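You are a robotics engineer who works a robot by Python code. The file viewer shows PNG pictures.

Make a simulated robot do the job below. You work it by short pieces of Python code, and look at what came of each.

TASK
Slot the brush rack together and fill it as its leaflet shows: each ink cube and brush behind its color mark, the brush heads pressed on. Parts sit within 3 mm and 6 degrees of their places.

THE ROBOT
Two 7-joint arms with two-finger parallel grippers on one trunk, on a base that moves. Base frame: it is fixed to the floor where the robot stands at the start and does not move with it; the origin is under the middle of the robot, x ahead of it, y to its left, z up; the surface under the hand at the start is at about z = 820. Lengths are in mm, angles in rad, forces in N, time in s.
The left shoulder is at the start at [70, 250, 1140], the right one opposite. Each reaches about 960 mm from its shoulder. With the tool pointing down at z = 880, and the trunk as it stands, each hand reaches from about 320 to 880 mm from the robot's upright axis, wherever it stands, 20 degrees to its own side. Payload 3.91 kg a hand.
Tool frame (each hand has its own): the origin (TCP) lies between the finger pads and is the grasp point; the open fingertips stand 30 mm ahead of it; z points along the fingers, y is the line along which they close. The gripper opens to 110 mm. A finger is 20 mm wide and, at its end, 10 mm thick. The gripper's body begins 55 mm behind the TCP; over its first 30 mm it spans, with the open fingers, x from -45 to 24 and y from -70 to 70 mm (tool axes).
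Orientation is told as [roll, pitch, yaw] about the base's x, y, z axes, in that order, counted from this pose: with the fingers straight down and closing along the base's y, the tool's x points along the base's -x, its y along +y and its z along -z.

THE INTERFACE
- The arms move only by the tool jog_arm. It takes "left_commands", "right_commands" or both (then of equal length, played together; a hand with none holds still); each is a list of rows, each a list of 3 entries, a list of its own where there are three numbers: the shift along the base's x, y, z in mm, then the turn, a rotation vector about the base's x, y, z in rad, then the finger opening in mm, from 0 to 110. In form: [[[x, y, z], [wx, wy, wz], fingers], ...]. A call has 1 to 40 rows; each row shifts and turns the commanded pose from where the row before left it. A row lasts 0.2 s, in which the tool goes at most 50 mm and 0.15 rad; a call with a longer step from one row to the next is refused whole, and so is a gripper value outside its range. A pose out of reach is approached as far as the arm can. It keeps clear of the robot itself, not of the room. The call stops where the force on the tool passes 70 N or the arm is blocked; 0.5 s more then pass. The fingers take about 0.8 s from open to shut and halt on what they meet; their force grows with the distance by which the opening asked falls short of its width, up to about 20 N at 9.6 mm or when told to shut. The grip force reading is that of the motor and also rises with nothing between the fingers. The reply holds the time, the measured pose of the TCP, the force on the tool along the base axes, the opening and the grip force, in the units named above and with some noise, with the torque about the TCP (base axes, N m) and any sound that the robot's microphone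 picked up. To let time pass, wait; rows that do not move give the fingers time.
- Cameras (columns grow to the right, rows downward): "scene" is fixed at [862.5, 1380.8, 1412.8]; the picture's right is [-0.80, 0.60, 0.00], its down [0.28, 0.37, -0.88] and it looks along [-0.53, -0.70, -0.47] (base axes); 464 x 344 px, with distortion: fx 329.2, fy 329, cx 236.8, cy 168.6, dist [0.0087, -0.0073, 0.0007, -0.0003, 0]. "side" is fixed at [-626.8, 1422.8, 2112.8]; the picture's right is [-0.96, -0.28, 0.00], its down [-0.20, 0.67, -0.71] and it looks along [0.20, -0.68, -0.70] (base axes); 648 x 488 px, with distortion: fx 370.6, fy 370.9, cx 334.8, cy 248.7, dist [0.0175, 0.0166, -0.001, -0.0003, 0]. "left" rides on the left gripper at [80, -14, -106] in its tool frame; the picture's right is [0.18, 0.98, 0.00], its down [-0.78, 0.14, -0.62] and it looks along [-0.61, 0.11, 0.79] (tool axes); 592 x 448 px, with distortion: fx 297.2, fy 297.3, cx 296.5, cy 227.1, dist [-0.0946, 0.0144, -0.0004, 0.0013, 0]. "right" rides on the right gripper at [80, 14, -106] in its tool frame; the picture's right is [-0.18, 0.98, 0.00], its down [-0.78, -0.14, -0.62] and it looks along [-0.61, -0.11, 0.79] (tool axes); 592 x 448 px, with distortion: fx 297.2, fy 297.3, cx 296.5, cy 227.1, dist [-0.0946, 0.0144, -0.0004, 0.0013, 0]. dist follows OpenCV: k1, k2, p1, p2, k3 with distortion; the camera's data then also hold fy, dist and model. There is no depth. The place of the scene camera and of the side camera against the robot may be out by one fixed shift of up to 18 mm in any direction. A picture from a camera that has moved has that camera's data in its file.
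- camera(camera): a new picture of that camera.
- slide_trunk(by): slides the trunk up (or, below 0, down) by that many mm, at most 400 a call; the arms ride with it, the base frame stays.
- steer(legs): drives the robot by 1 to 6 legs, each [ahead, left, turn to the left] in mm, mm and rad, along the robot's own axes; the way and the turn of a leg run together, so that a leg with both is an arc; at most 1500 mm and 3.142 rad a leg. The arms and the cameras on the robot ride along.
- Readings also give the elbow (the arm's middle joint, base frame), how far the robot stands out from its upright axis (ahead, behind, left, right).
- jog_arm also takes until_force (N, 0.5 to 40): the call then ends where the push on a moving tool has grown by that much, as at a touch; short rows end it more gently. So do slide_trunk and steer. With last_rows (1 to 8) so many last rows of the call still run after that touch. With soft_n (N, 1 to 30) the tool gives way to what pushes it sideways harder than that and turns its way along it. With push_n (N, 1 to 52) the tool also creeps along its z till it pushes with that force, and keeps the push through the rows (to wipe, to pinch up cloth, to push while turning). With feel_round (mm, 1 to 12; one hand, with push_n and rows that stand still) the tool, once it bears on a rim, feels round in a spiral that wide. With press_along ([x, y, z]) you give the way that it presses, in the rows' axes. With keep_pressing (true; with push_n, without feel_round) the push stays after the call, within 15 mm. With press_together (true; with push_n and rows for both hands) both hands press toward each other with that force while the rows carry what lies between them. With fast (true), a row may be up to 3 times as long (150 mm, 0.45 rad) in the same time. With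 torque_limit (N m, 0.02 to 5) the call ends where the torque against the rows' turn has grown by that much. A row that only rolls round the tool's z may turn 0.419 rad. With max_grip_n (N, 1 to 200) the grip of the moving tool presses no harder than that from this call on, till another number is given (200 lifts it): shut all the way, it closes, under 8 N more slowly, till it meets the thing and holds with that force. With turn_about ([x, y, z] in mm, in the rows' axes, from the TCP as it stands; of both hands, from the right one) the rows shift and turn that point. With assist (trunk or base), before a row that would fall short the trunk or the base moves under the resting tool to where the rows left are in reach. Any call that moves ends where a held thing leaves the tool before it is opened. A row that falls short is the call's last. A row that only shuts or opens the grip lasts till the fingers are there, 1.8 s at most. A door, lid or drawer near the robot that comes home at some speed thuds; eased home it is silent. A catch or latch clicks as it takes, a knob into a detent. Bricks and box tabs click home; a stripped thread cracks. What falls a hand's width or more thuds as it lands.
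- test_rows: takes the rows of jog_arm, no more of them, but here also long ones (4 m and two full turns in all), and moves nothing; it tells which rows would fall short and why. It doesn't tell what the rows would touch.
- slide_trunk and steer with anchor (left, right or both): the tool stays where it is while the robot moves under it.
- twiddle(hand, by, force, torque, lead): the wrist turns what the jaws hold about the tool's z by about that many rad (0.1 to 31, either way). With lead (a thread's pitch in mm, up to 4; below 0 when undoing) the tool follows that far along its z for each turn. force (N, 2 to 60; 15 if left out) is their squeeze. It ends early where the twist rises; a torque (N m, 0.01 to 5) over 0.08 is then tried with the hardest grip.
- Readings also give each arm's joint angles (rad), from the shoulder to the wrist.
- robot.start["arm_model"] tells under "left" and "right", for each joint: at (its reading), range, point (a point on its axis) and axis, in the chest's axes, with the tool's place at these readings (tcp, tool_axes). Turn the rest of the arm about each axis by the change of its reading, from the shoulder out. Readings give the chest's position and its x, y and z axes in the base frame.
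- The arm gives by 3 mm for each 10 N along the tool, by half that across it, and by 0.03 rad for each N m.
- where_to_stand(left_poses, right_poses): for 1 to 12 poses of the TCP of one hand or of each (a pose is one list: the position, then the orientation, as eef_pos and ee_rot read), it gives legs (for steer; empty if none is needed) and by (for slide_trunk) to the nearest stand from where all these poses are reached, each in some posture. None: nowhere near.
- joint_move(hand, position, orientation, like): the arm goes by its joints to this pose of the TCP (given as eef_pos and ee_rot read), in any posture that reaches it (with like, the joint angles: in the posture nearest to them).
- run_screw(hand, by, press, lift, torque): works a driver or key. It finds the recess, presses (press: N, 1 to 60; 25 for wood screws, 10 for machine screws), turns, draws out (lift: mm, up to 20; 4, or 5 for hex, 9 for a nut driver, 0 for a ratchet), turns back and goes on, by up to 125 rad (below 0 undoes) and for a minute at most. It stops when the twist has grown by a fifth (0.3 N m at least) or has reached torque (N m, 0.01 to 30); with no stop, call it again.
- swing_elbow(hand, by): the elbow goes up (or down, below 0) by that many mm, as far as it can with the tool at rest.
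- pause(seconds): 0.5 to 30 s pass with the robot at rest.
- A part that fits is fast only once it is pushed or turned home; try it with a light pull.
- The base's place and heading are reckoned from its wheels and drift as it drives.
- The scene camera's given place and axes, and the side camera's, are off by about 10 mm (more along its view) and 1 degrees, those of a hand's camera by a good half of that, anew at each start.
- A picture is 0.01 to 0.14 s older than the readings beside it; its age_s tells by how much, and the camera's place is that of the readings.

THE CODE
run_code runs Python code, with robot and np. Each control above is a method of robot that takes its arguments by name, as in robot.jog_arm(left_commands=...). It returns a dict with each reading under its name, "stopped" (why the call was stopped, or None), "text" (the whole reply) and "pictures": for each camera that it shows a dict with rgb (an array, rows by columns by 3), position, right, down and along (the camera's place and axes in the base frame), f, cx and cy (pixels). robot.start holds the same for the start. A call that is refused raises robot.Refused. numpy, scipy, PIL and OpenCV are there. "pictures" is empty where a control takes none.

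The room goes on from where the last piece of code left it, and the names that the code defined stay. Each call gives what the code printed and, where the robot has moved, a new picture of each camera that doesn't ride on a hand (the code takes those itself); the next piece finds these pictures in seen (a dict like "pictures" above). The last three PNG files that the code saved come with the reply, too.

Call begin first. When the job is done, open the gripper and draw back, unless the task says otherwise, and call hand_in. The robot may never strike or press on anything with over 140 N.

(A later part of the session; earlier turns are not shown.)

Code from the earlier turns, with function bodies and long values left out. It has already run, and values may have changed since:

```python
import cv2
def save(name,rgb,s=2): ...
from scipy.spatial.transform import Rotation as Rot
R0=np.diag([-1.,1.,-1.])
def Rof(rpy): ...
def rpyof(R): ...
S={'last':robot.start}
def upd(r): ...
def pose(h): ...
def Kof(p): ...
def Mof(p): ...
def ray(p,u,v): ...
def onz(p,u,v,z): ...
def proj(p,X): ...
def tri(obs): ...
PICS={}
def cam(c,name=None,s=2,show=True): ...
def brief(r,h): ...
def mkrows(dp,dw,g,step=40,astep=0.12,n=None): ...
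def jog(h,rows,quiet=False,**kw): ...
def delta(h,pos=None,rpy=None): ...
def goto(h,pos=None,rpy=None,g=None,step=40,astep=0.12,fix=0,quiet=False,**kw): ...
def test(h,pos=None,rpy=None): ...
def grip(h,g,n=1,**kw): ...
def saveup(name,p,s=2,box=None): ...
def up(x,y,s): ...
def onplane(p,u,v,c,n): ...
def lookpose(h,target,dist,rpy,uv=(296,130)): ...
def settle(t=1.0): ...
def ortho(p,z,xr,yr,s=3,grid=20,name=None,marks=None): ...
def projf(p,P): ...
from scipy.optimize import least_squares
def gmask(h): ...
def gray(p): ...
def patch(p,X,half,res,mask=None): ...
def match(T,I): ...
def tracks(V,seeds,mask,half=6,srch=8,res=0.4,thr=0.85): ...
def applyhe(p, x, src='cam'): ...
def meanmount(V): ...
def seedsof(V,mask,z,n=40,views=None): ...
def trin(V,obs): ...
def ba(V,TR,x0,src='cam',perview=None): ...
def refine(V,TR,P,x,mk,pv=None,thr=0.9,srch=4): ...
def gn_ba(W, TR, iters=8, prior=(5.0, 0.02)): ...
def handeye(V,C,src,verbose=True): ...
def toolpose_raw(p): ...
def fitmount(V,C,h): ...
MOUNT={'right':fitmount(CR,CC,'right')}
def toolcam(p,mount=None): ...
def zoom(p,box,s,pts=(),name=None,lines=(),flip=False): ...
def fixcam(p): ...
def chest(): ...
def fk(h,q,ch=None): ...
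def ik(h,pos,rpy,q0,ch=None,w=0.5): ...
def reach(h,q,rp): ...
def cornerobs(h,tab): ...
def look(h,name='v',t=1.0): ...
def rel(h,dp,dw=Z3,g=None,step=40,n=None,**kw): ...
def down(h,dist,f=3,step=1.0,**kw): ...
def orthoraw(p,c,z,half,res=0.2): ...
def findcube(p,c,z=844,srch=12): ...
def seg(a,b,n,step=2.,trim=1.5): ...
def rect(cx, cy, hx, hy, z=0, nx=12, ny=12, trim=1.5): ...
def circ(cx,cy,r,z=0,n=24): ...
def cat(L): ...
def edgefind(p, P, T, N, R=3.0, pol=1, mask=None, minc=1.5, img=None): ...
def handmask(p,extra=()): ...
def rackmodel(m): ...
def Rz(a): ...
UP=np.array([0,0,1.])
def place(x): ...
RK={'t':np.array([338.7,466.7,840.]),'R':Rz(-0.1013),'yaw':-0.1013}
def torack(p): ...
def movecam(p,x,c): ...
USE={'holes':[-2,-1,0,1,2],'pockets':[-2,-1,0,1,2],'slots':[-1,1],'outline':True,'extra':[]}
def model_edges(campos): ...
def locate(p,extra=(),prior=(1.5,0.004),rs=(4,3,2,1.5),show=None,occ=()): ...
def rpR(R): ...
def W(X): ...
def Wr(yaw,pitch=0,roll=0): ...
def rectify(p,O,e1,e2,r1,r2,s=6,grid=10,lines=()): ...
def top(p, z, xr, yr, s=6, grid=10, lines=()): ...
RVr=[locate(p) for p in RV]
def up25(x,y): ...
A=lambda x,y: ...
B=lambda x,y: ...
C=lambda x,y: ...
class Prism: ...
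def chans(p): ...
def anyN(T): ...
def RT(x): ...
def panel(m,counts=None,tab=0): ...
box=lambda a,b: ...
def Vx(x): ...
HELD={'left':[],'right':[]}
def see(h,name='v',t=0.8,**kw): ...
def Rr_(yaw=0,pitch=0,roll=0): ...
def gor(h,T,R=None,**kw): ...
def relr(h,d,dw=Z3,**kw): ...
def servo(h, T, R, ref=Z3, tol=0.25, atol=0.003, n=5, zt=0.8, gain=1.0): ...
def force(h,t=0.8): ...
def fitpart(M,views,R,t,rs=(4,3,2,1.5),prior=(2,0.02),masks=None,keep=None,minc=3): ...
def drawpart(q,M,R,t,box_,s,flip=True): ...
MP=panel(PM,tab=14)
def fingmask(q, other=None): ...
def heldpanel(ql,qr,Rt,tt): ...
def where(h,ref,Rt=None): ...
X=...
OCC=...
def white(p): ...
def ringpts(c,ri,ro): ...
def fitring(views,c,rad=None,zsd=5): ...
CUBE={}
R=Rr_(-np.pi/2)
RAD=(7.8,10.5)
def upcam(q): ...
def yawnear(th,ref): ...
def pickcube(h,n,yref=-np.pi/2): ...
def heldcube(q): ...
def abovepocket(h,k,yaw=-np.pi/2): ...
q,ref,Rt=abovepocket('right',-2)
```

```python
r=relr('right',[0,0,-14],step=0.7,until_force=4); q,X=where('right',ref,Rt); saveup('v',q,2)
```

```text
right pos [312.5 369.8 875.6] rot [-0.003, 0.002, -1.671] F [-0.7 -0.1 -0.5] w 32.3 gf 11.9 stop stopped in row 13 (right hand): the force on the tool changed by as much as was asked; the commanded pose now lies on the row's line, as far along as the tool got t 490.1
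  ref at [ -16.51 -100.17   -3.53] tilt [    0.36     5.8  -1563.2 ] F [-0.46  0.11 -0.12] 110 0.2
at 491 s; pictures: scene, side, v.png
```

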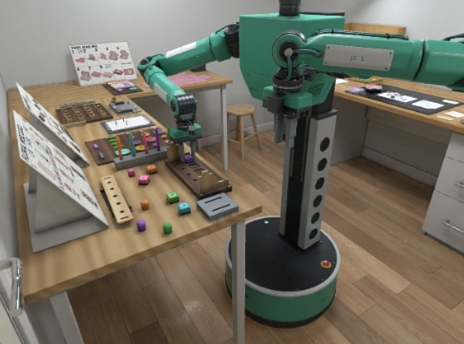

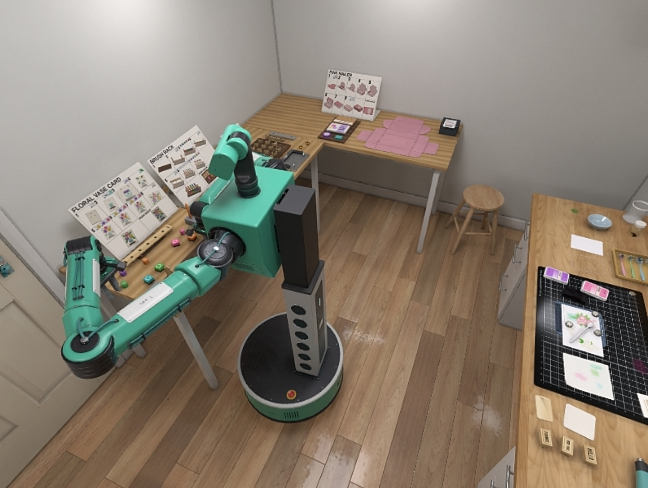

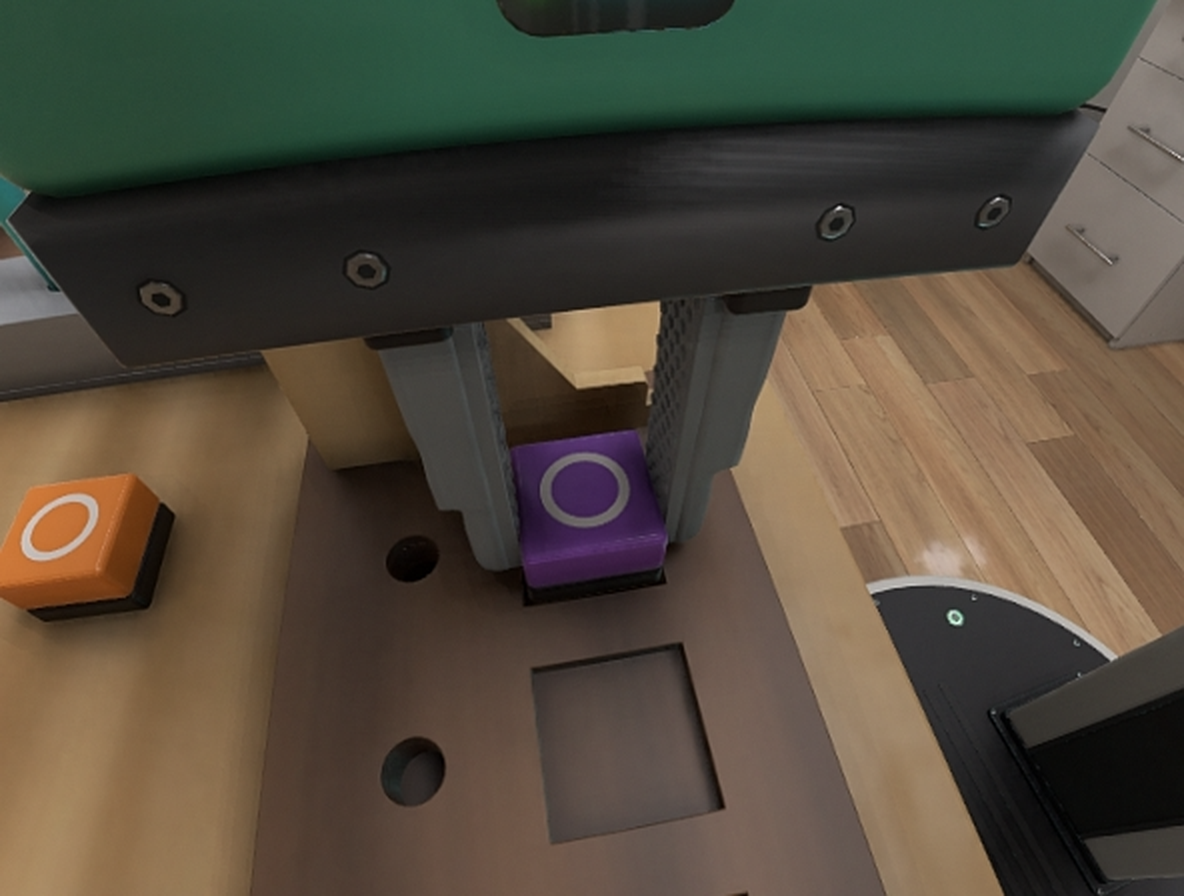

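```python
def releasecube(h,k):
    grip(h,38,quiet=True); grip(h,50,quiet=True); HELD[h]=[]; relr(h,[0,0,40],step=10,quiet=True)
    USE['pockets'].remove(k); OCC.append(box((-33,50*k-17,0),(1,50*k+17,21)))
    q=see(h); c,th,sc_=findcube(q,[-16,50*k],20.1); x,m,_=fitring([q],np.r_[c,20.1],RAD,zsd=0.5); print('  placed',x[:3],th,q['fit']['good'])
    gor(h,[-16,50*k,140],quiet=True); return q
def docube(n,k,h='right',yaw=-np.pi/2):
    pickcube(h,n,yaw); q,ref,Rt=abovepocket(h,k,yaw)
    r=relr(h,[0,0,-14],step=0.7,until_force=4,quiet=True); q,X=where(h,ref,Rt)
    if r['stopped'] and X[2]<-2.5 and abs(X[:2]-[-16,50*k]).max()<2: return releasecube(h,k)
    print('NOT SEATED'); return q
releasecube('right',-2)
q=docube('teal',-1); saveup('v',q,2)
```

```text
placed [ -16.22 -100.27   20.32] 0.012637704 115
teal [126.93 178.06   4.7 ] [127.81 178.01] -0.16143101 -0.15250395 0.96406597 3
  off [1.08 1.27 1.69]
right pos [484.  632.4 860.7] rot [-0.004, -0.003, -1.819] F [ 0.  -0.2 -0.1] w 32.4 gf 11.5 stop None t 505.3
  in hand [  0.37   0.01 -15.59] -0.0115 0.03 66
  err [-0.68 -0.3  -2.25] [-4.8  -3.41  4.54] fit 135 0.17 [-0.41 -0.21  1.31]
  err [-0.76  0.18 -2.04] [-6.03 -3.96  4.16] fit 119 0.18 [-0.07 -0.29 -0.72]
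  err [-0.52 -0.42 -0.49] [-6.71 -1.67  3.07] fit 117 0.19 [-0.81 -0.43  0.41]
  err [-0.55 -0.42 -0.54] [-6.71 -1.78  3.37] fit 115 0.18 [-0.83 -0.38  0.47]
  err [ 0.5  -0.08  0.23] [-6.74 -1.73  3.04] fit 121 0.16 [-0.21 -0.07  1.03]
right pos [317.3 418.9 875.9] rot [0.0, 0.004, -1.666] F [ 0.5 -0.1 -0.1] w 32.2 gf 11.9 stop stopped in row 14 (right hand): the force on the tool changed by as much as was asked; the commanded pose now lies on the row's line, as far along as the tool got t 522.7
  ref at [-16.56 -50.47  -3.51] tilt [    1.08     6.4  -1575.24] F [-0.06 -0.24  0.  ] 106 0.19
  placed [-16.5  -50.52  20.43] 0.0072354935 122
at 528 s; pictures: scene, side, v.png
```

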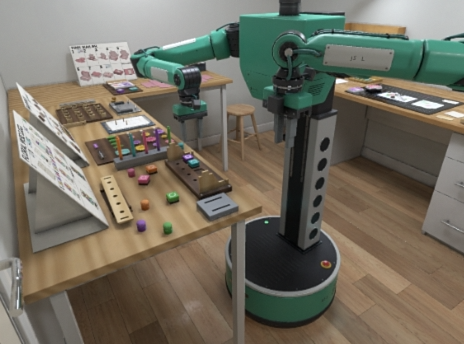

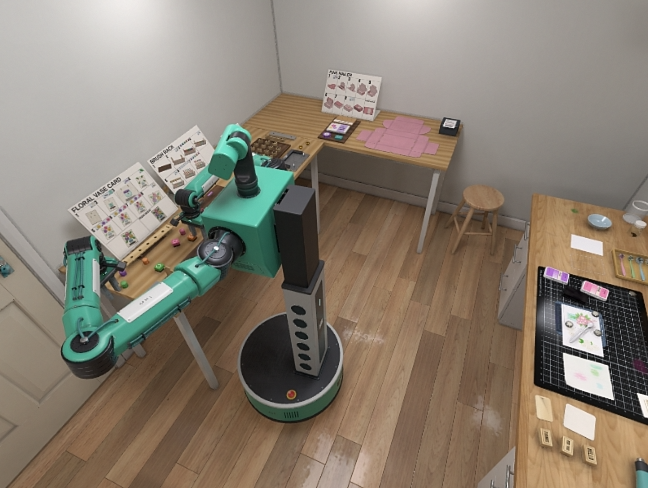

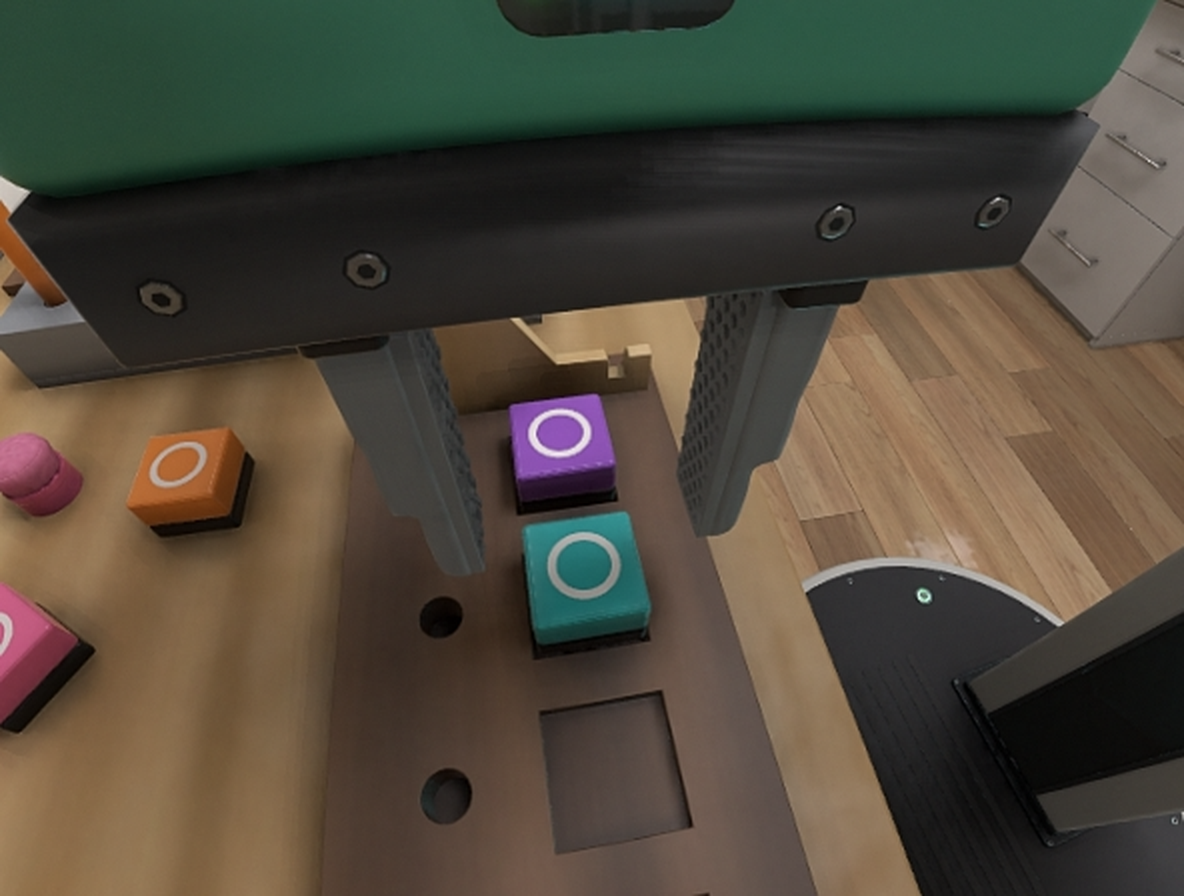

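```python
q=docube('green',0); saveup('v',q,2)
if 0 not in USE['pockets']:
    q=docube('orange',1); saveup('v2',q,2)
```

```text
green [133.32 102.36   4.04] [133.6  102.41] -0.021025922 -0.005660124 0.90550554 113
  off [ 0.9   1.4  -1.09]
right pos [482.5 556.4 860.4] rot [0.007, -0.001, -1.683] F [-0.3 -0.1 -0.5] w 32.2 gf 11.4 stop None t 538.0
  in hand [ -0.48   0.07 -15.26] -0.0036 0.05 66
  err [-1.45  0.75 -1.87] [ 1.58 -4.35 -1.44] fit 132 0.17 [-0.39 -0.19  1.16]
  err [-0.05 -0.37 -0.04] [ 1.58 -2.88 -1.87] fit 136 0.17 [-0.11 -0.34  0.15]
  err [ 0.19  0.2  -0.62] [ 1.19 -5.57 -2.08] fit 119 0.18 [-0.17 -0.04  0.89]
right pos [322.5 468.  874.7] rot [-0.002, -0.002, -1.667] F [1.4 0.  0.1] w 32.2 gf 11.8 stop stopped in row 15 (right hand): the force on the tool changed by as much as was asked; the commanded pose now lies on the row's line, as far along as the tool got t 552.5
  ref at [-16.31  -0.18  -3.73] tilt [   -2.51     1.73 -1568.99] F [ 0.26  0.15 -0.33] 112 0.23
  placed [-15.99   0.02  20.42] 0.015858587 127
orange [ 124.47 -122.      4.14] [ 124.44 -122.04] 0.005440647 0.011943376 0.9157764 48
  off [-1.63 -1.34 -0.13]
right pos [450.9 332.5 860.6] rot [-0.002, 0.003, -1.663] F [-0.7  0.  -0.3] w 32.3 gf 12.0 stop None t 566.7
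  in hand [ -0.66   0.07 -14.98] -0.0501 0.04 66
  err [-0.48 -1.08 -2.3 ] [-0.15 -0.33 46.24] fit 141 0.16 [-0.63 -1.05 -0.  ]
  err [-0.36 -0.22 -0.16] [-3.66 -0.53 10.43] fit 129 0.17 [-0.67  0.41  0.15]
  err [ 0.51 -0.99 -0.24] [-3.69 -0.58 10.16] fit 122 0.2 [-0.79  0.07  0.84]
  err [-0.19  0.3  -0.37] [-3.25 -0.3  10.17] fit 117 0.2 [-1.1  -0.28 -0.04]
right pos [329.2 517.9 874.8] rot [-0.001, 0.003, -1.634] F [-0.7  0.2 -0.5] w 32.2 gf 11.7 stop stopped in row 14 (right hand): the force on the tool changed by as much as was asked; the commanded pose now lies on the row's line, as far along as the tool got t 583.2
  ref at [-16.13  50.28  -3.46] tilt [    2.96     1.6  -1581.3 ] F [ 0.05 -0.09 -0.19] 111 0.21
  placed [-16.2   49.92  20.33] 0.035881516 130
at 588 s; pictures: scene, side, v.png, v2.png
```

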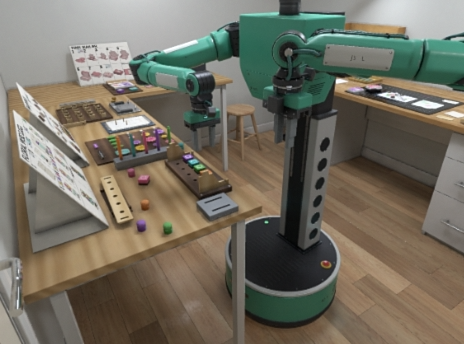

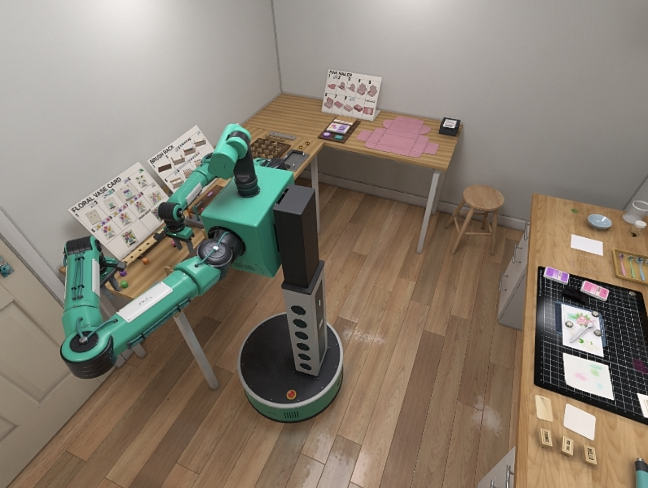

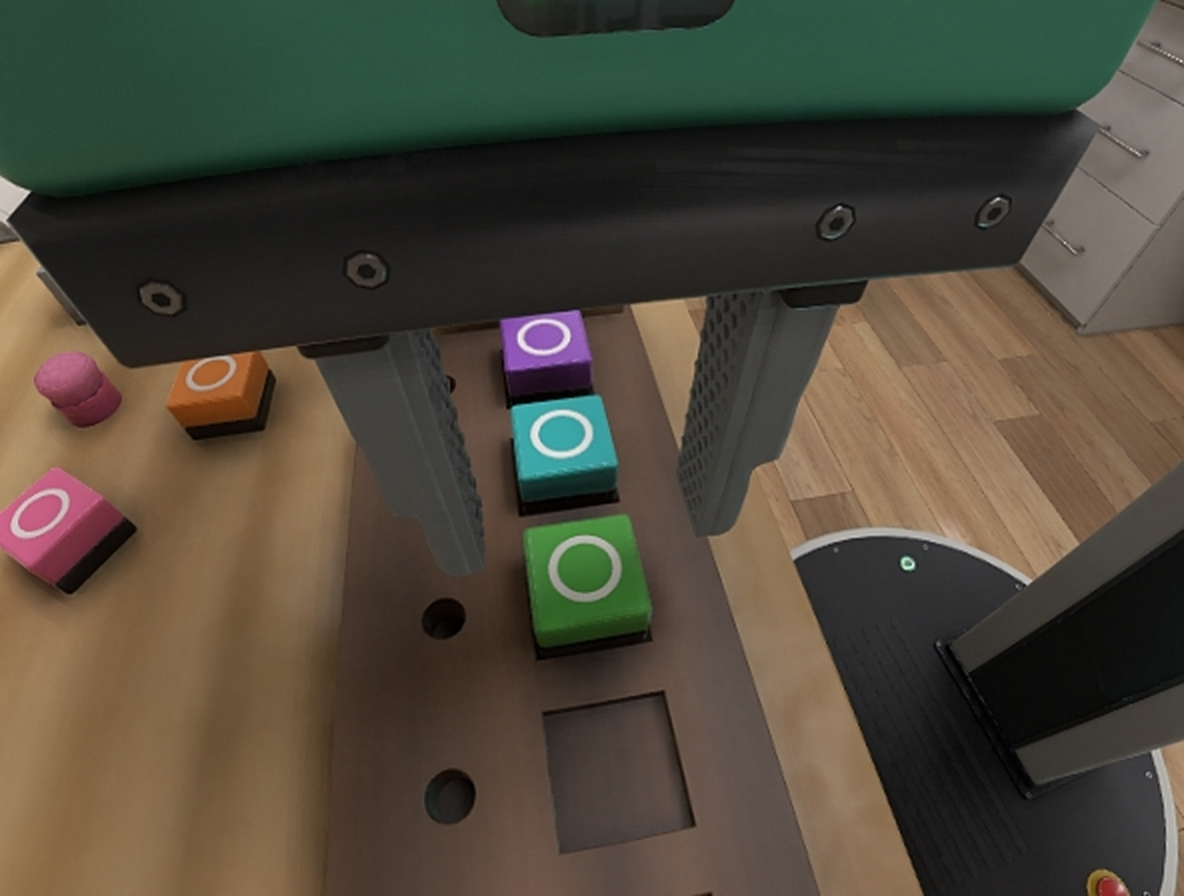

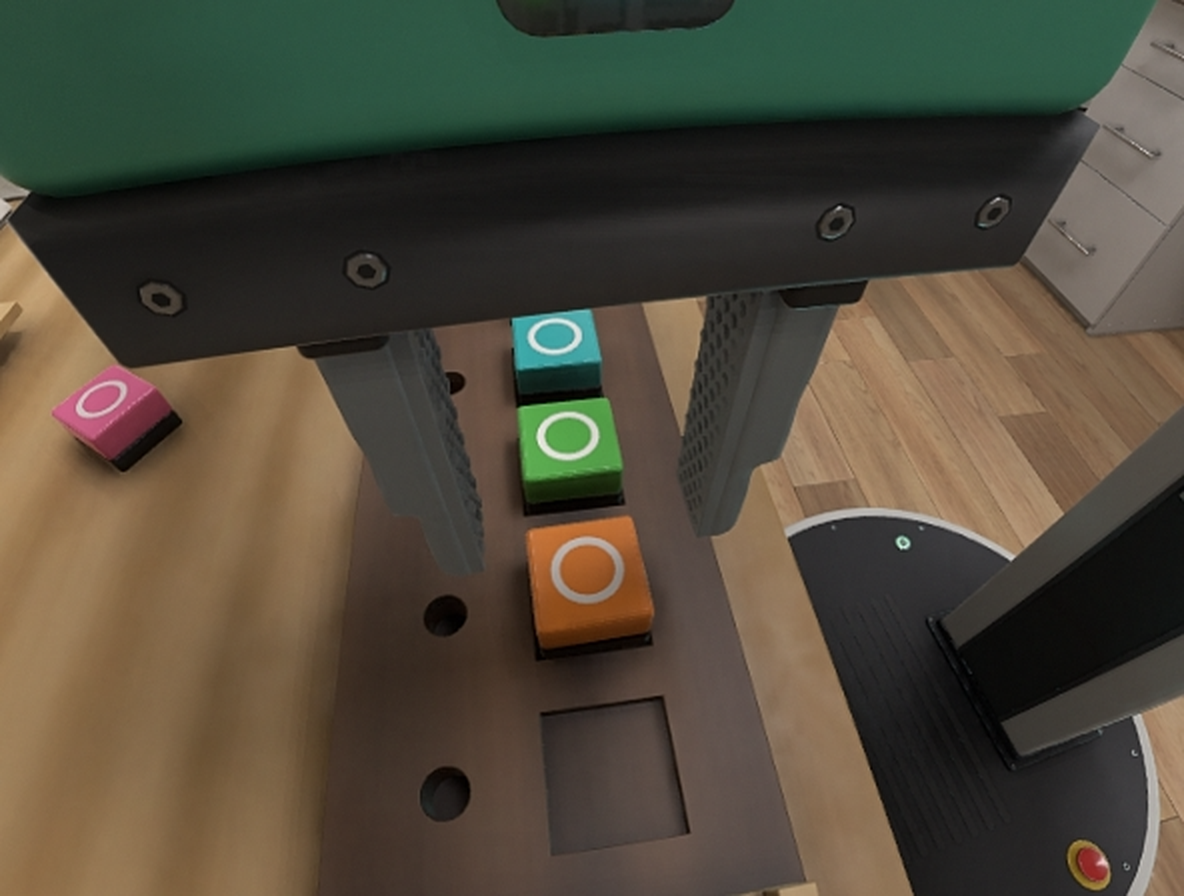

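```python
RINGS={}; PARTS={}
def hullmask(mask,q,boxes):
    for b in boxes:
        b=np.array(b,float)
        if ((b-q['position'])@q['along']).min()<5: continue
        cv2.fillConvexPoly(mask,cv2.convexHull(np.clip(projf(q,b),-2000,2000).astype(np.int32)),0)
    return mask
def locate(p,extra=(),prior=(1.5,0.004),rs=(4,3,2,1.5),show=None,occ=(),parts=True,occ2=()):
    q0=torack(p); c=q0['T']; x=np.zeros(6); m0=hullmask(handmask(p,extra),q0,list(occ2)+OCC2); m1=hullmask(m0.copy(),q0,occ); pr=np.repeat(np.array(prior,float),3)
    G=[]; P,T=model_edges(q0['position']); G.append([P,T,np.cross(T,UP),1,m1,2.0,None])
    for X in RINGS.values():
        P,T,pol=ringpts(X,*RAD); G.append([P,T,np.cross(T,UP),pol,m0,5,[white(q0)]])
    if parts:
        for M,R,t,keep in PARTS.values():
            k=keep&~M.hides(M.P,R.T@(q0['position']-t)); T=M.T[k]@R.T
            if k.any(): G.append([M.P[k]@R.T+t,T,anyN(T),0,m0,4,chans(q0)])
    for g in G:
        k=np.ones(len(g[0]),bool)
        for M,R,t,keep in PARTS.values(): k&=~M.hides((g[0]-t)@R,R.T@(q0['position']-t))
        g.append(k)
    P=np.vstack([g[0] for g in G])
    for Rr in rs:
        qq=movecam(q0,x,c); E=[edgefind(qq,g[0],g[1],g[2],Rr,g[3],g[4],g[5],g[6]) for g in G]
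        u=np.vstack([e[0] for e in E]); n=np.vstack([e[1] for e in E]); ok=np.concatenate([e[2]&g[7] for e,g in zip(E,G)])
        def f(x):
            r=((projf(movecam(q0,x,c),P[ok])-u[ok])*n[ok]).sum(1); sc=0.15*Rr
            return np.r_[np.sign(r)*sc*np.sqrt(np.log1p((r/sc)**2))/0.3,x/pr]
        s=least_squares(f,x,x_scale=pr); x=s.x
    q=movecam(q0,x,c); r=((projf(q,P[ok])-u[ok])*n[ok]).sum(1)
    q['fit']=dict(n=int(ok.sum()),good=int((abs(r)<0.4).sum()),med=round(float(np.median(abs(r))),2) if ok.any() else None,dx=x[:3],dw=x[3:]*1000,sd=np.sqrt(np.diag(np.linalg.inv(s.jac.T@s.jac)))[:3])
    q['used']=P[ok][abs(r)<0.4]
    if show: zoom(p,(0,0,592,330),2.5,pts=projf(q,q['used']),name=show,flip=True)
    return q
OCC2=[]
def survey(views,h='right'):
    V=[]
    for T,R in views:
        if not reach(h,W(T),rpyof(RK['R']@R)): continue
        gor(h,T,R,quiet=True); V.append(see(h,parts=False)); print(V[-1]['fit'])
    return V
grip('right',110,quiet=True)
V=survey([([10,70,165],Rr_(-1.2,0.1)),([20,-60,165],Rr_(-1.57,0.0)),([30,-70,170],Rr_(0,0.1)),([30,70,170],Rr_(0,0.1)),([0,50,160],Rr_(1.1,0))])
for k in(-2,-1,0,1):
    vs=[q for q in V if handmask(q)[tuple(np.clip(projf(q,circ(-16,50*k,11,20.3,12)[0]).astype(int),0,[591,447]).T[::-1])].all()]
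    x,m,_=fitring(vs,np.array([-16,50*k,20.3]),RAD); RINGS[k]=x[:3]; print(k,len(vs),x[:3],m)
def fitpanels(V,keep=None):
    keep=MP.P[:,2]>1 if keep is None else keep
    for s_ in(-1,1):
        R,t=fitpart(MP,V,np.eye(3),np.array([0,135.*s_,0]),rs=(3,2,1.5),prior=(1,1,0.3,0.03,0.002,0.02),masks=[hullmask(handmask(q),q,OCC2) for q in V],keep=[keep]*len(V)); PARTS['side%d'%s_]=(MP,R,t,keep)
fitpanels(V)
q=locate(PICS['v'],occ=OCC,show='m'); print(q['fit'])
```

```text
{'n': 271, 'good': 215, 'med': 0.17, 'dx': array([0.6 , 0.23, 0.12]), 'dw': array([-2.54,  3.68,  1.59]), 'sd': array([0.48, 0.23, 0.18])}
{'n': 126, 'good': 103, 'med': 0.11, 'dx': array([-0.24, -0.98,  0.28]), 'dw': array([-0.61,  4.14,  1.27]), 'sd': array([0.49, 0.42, 0.26])}
{'n': 242, 'good': 232, 'med': 0.1, 'dx': array([0.73, 0.27, 0.65]), 'dw': array([-0.1 ,  2.63,  0.18]), 'sd': array([0.36, 0.21, 0.14])}
{'n': 266, 'good': 261, 'med': 0.08, 'dx': array([ 0.19, -0.02,  0.6 ]), 'dw': array([-0.23,  1.14,  0.79]), 'sd': array([0.48, 0.21, 0.13])}
{'n': 210, 'good': 209, 'med': 0.1, 'dx': array([-0.27,  0.37,  1.15]), 'dw': array([1.1 , 1.65, 0.33]), 'sd': array([0.38, 0.33, 0.12])}
-2 4 [ -16.4  -100.55   19.54] 0.08
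-1 4 [-16.57 -50.92  19.53] 0.07
0 5 [-16.19  -0.38  19.46] 0.09
1 4 [-16.24  49.53  19.52] 0.06
  part fit [(28, 18), (187, 157), (200, 170), (196, 175), (0, 0)] dx [ 0.6  -0.05  0.3 ] dw [-6.76  0.05 -2.21] sd [0.04 0.06 0.06 1.49 0.86 0.96]
  part fit [(199, 193), (0, 0), (108, 99), (184, 155), (196, 162)] dx [0.23 0.06 0.44] dw [ 0.66  2.84 -3.84] sd [0.04 0.03 0.04 0.75 0.85 0.5 ]
{'n': 528, 'good': 506, 'med': 0.11, 'dx': array([-0.58,  0.29,  1.13]), 'dw': array([ 1.65, -0.15,  0.89]), 'sd': array([0.14, 0.14, 0.08])}
at 604 s; pictures: scene, side, m.png
```

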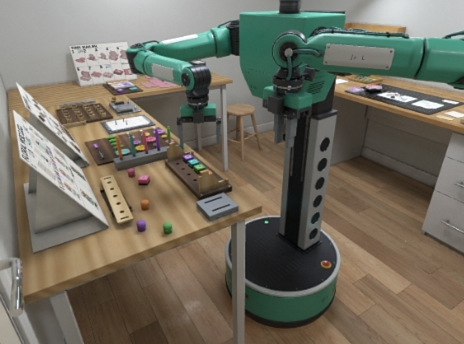

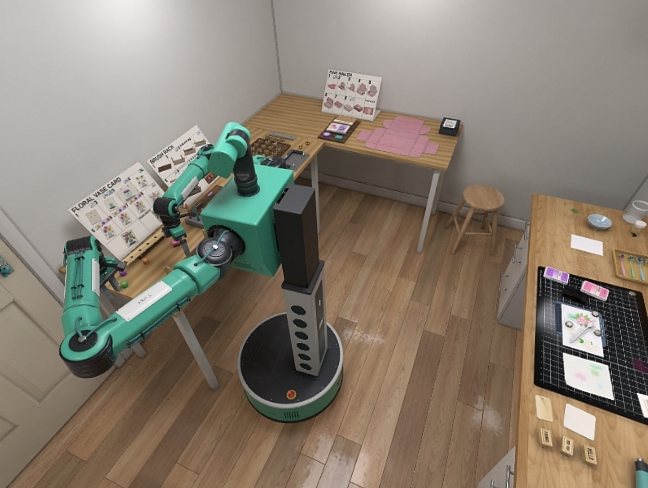

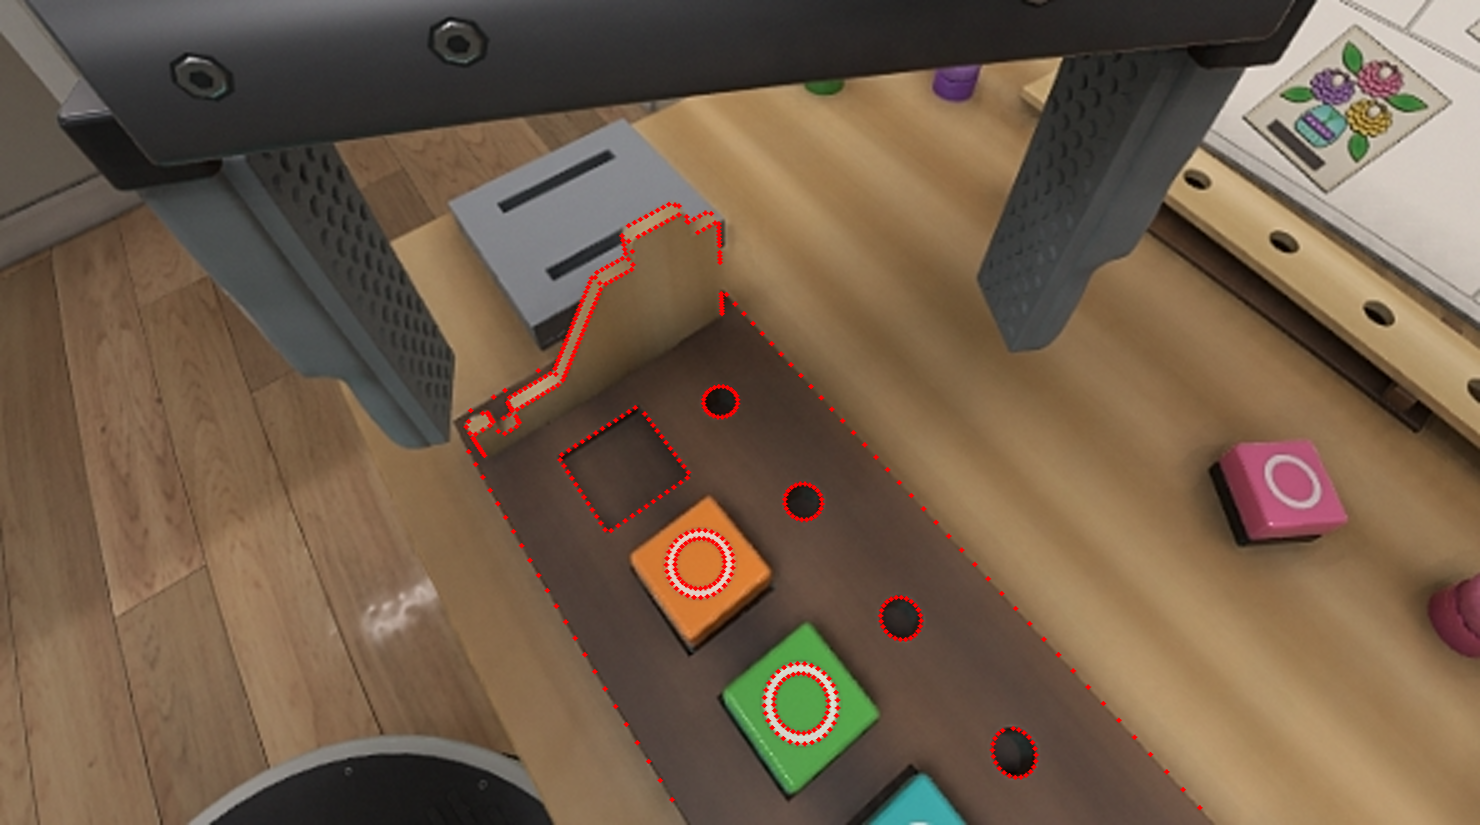

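```python
def heldcube(q):
    u=upcam(q); c,th,sc_=findcube(u,[0,0],-16); x,m,k=fitring([u],np.r_[c,-16],RAD,zsd=1.5); print('  in hand',x[:3],round(float(th),4),m,k)
    return R0@(x[:3]-[0,0,24.1]),R0
gor('right',[100,0,170],Rr_(-0.5),quiet=True)
q=docube('pink',2); saveup('v',q,2)
```

```text
pink [174.38 -59.25   4.15] [174.65 -59.32] -0.61110926 -0.6207347 0.9057025 141
  off [ 0.64 -0.37  0.16]
right pos [505.1 390.7 858.4] rot [0.007, 0.001, -2.294] F [-0.2  0.2  0.6] w 32.5 gf 11.1 stop None t 617.1
  in hand [ -0.36   0.12 -14.77] -0.0121 0.07 66
  err [-0.84 -0.65 -1.41] [-9.64 -3.07 -6.81] fit 213 0.13 [-0.36  0.56  0.57]
  err [ 0.65  0.56 -0.57] [ 3.3  -1.73 -7.29] fit 217 0.14 [-0.73 -0.39  1.05]
  err [ 1.12  0.79 -0.96] [ 3.83 -0.64 -7.17] fit 206 0.16 [-0.77  0.05  0.44]
  err [ 0.3  -0.18 -0.09] [ 4.05 -0.49 -7.22] fit 190 0.16 [-0.65  0.09  1.05]
right pos [334.4 569.  873.7] rot [0.002, -0.006, -1.667] F [-0.4  0.2  0.8] w 32.5 gf 11.3 stop stopped in row 12 (right hand): the force on the tool changed by as much as was asked; the commanded pose now lies on the row's line, as far along as the tool got t 632.8
  ref at [-15.94 100.94  -3.29] tilt [   -3.83    -2.93 -1564.06] F [-0.28 -0.06  0.9 ] 148 0.18
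  placed [-16.09 100.63  20.47] 0.0095309885 282
at 638 s; pictures: scene, side, v.png
```

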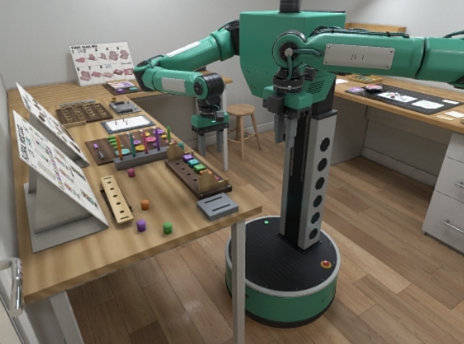

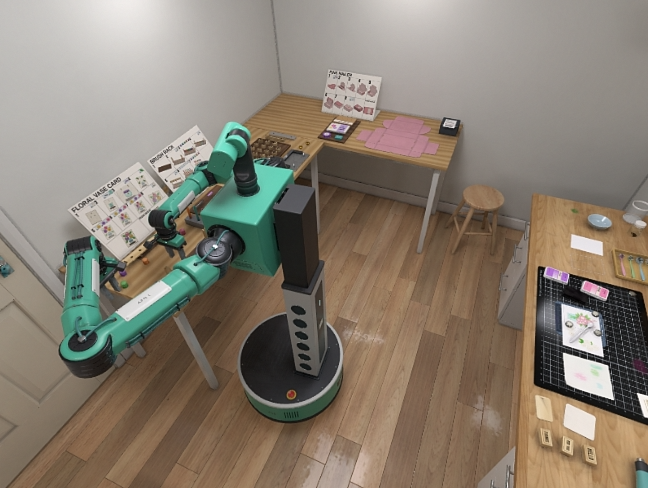

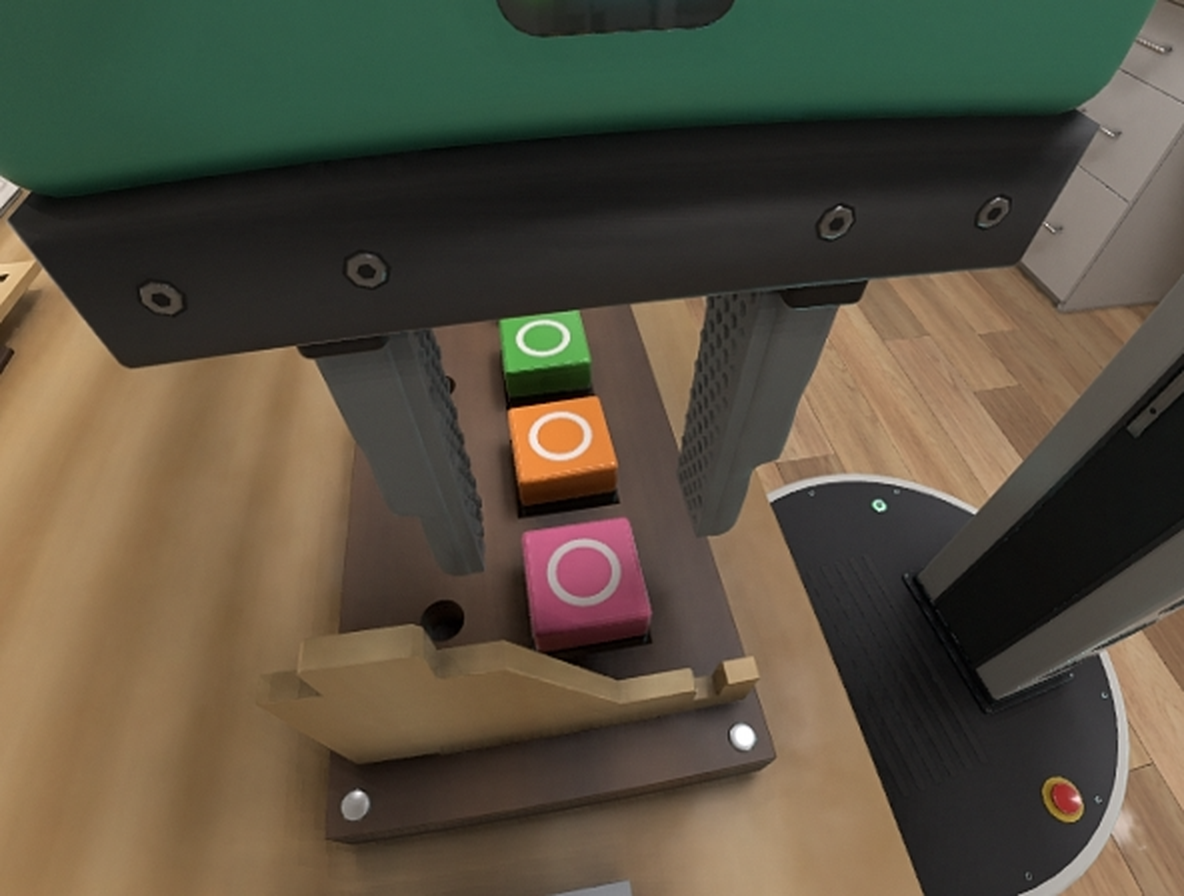

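```python
tc=toolcam(PICS['v'])
for nm,(x,y) in dict(blk1=(132,367),blk2=(1020,265),blk3=(8,222),blk4=(1097,125),gr=(1150,0)).items():
    o,d=ray(tc,*up(x,y,2)); print(nm,[np.round(o+d*(xx-o[0])/d[0],1).tolist() for xx in(24,30)])
goto('right',[330,400,1100],[0,0,-0.8],quiet=True); goto('right',[350,200,1120],[0,0,0],quiet=True)
r=upd(robot.steer(legs=[[70,-540,0]])); print(r['stopped'],r['robot x, y, heading'],r['right_eef_pos'],r['left_eef_pos'],r['chest position'])
goto('right',[560,-400,1010],[0,0,-0.05],g=60); pa=look('right','ra'); saveup('v',pa,2)
goto('right',[610,-430,980],Rot.from_matrix(Rz(1.0)@Rof([0,-0.3,0])@R0.T).as_euler('xyz')) if reach('right',[610,-430,980],[0,-0.3,1.0]) else goto('right',[600,-430,980],[0,-0.3,0.6])
pb=look('right','rb'); saveup('v2',pb,2)
```

```text
blk1 [[24.0, 53.4, -56.7], [30.0, 48.6, -61.6]]
blk2 [[24.0, -54.2, -56.6], [30.0, -46.7, -61.5]]
blk3 [[24.0, 54.3, -74.9], [30.0, 49.4, -77.7]]
blk4 [[24.0, -53.3, -75.0], [30.0, -45.9, -77.8]]
gr [[24.0, -51.0, -87.0], [30.0, -43.9, -88.5]]
None [-33.9, -6.0, -0.01] [408.9, -320.8, 1121.6] [397.5, 358.0, 1118.3] [-30.4, -3.2, 1249.9]
right pos [ 562.2 -401.5 1008.5] rot [-0.002, 0.002, -0.046] F [ 0.5 -0.5  0.6] w 60.4 gf 0.1 stop None t 647.8
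right hand would fall short: row 5, 6, 7, 8, 9, 10 (row 5: joint 7 at its end (1 is at the shoulder); short by 5.0 mm and 0.07 rad; another posture of the arm reaches the last pose; with assist the robot looks for a place from which the rows are in reach)
right pos [ 587.  -421.3  989.8] rot [0.025, -0.205, 0.391] F [-0.1  0.3 -0.1] w 60.4 gf 0.0 stop None t 650.3
   >> right hand out of reach, approached as far as the arm can: row 5 (row 5: joint 7 at its end (1 is at the shoulder); short by 8.0 mm and 0.105 rad)
at 651 s; pictures: scene, side, v.png, v2.png
```

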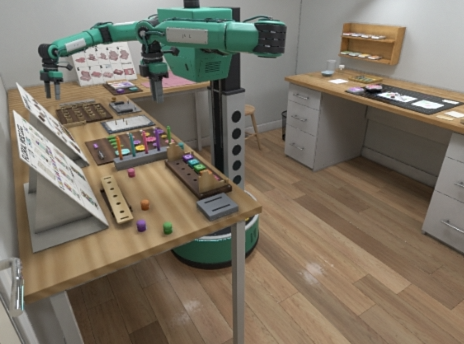

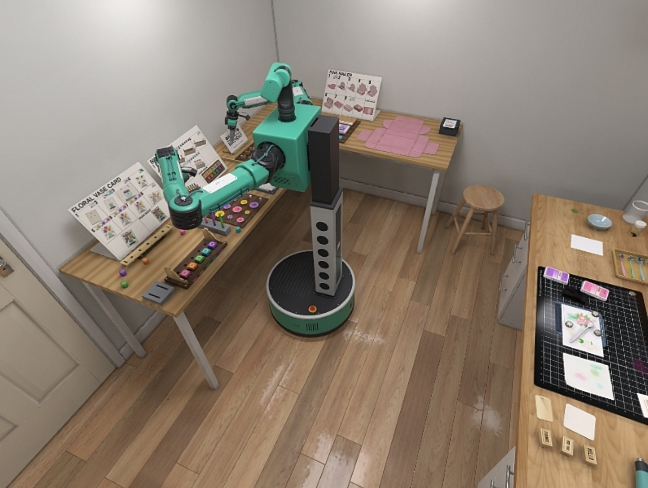

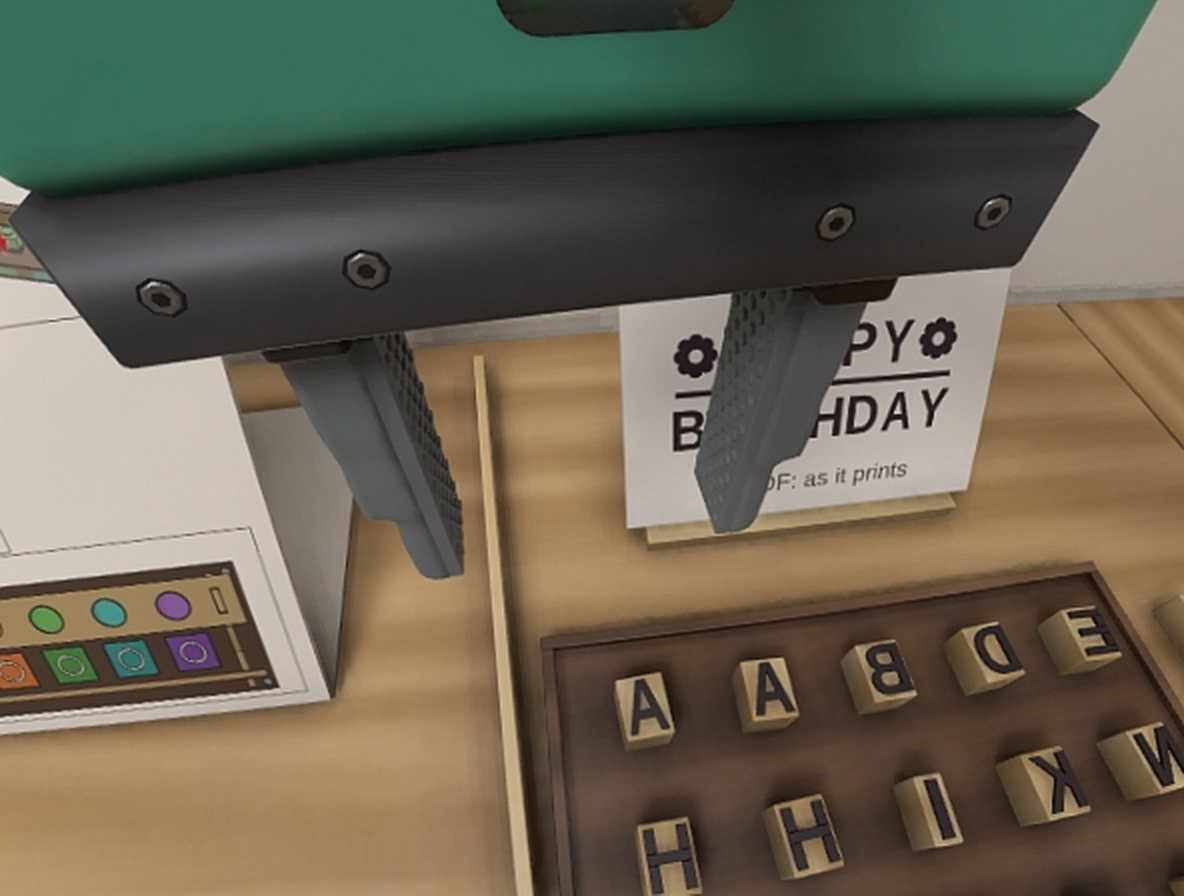

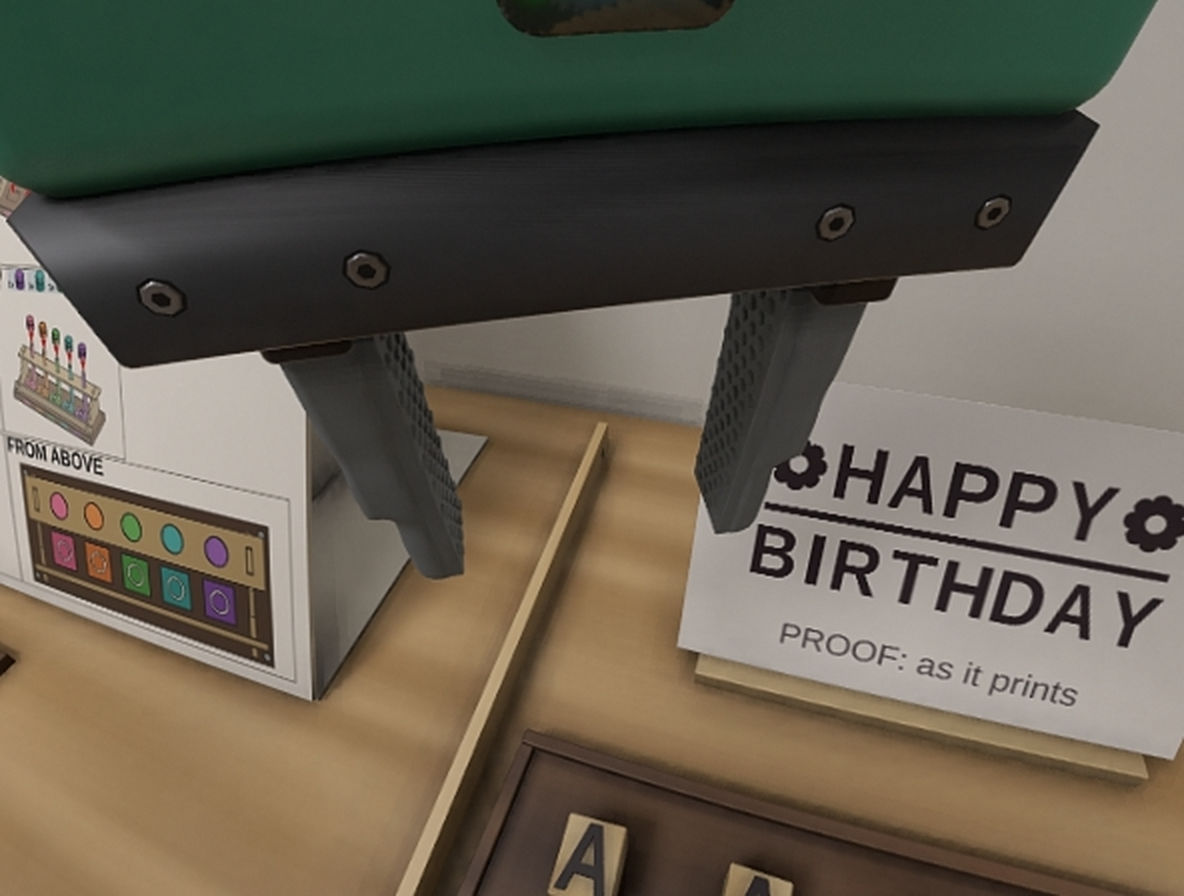

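```python
print(S['last']['right_joint angles'])
s1=fixcam(PICS['s1'])
print('card bl',tri([(pa,*up(627,527,2)),(pb,*up(678,648,2))]),tri([(pa,*up(627,527,2)),(s1,*up25(773,330))]))
print('H',tri([(pb,*up(752,572,2)),(pa,*up(675,450,2))]),'flower',tri([(pb,*up(799,467,2)),(pa,*up(695,357,2))]))
print('card tl',tri([(s1,*up25(769,113)),(fixcam(PICS['lf1']),*up(1379,686,2.5))]))
print('leaf',tri([(pa,*up(331,698,2)),(pb,*up(315,700,2))]),tri([(pa,*up(249,527,2)),(pb,*up(289,497,2))]),tri([(fixcam(PICS['lfb']),*[(551-1169/3),(279-632/3)]),(s1,*up25(389,127))]))
goto('right',[560,-385,1000],[0,0.15,-0.05]); pc=look('right','rc')
def railprism(L=150,ny=135,nw=4,nd=10,H=20,h=3):
    return Prism([(-L,0),(-ny-nw,0),(-ny-nw,nd),(-ny+nw,nd),(-ny+nw,0),(ny-nw,0),(ny-nw,nd),(ny+nw,nd),(ny+nw,0),(L,0),(L,H),(-L,H)],h,step=3)
MR=railprism()
a=ortho(pa,840,(470,800),(-420,-340),s=3);b=ortho(pb,840,(470,800),(-420,-340),s=3);c=ortho(pc,840,(470,800),(-420,-340),s=3)
save('m',np.hstack([a,b,c]),1); saveup('v',pc,2)
```

```text
[1.382, 1.114, -1.525, 1.644, -1.669, 1.246, -3.009]
card bl (array([ 639.24, -440.91,  829.66]), [0.76, 0.76]) (array([ 683.96, -456.47,  750.01]), [0.16, 0.16])
H (array([ 655.1 , -468.21,  870.23]), [0.38, 0.38]) flower (array([ 679.12, -481.55,  909.56]), [0.41, 0.41])
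card tl (array([ 701.5 , -450.33,  939.05]), [0.02, 0.02])
leaf (array([ 583.69, -283.69,  822.72]), [0.22, 0.22]) (array([ 628.8 , -279.33,  908.09]), [0.2, 0.2]) (array([ 678.07, -284.8 ,  983.39]), [0.7, 0.7])
right pos [ 559.7 -383.9 1001.1] rot [-0.004, 0.147, -0.054] F [ 0.3 -0.5 -0.4] w 60.4 gf 0.1 stop None t 652.7
at 654 s; pictures: scene, side, m.png, v.png
```

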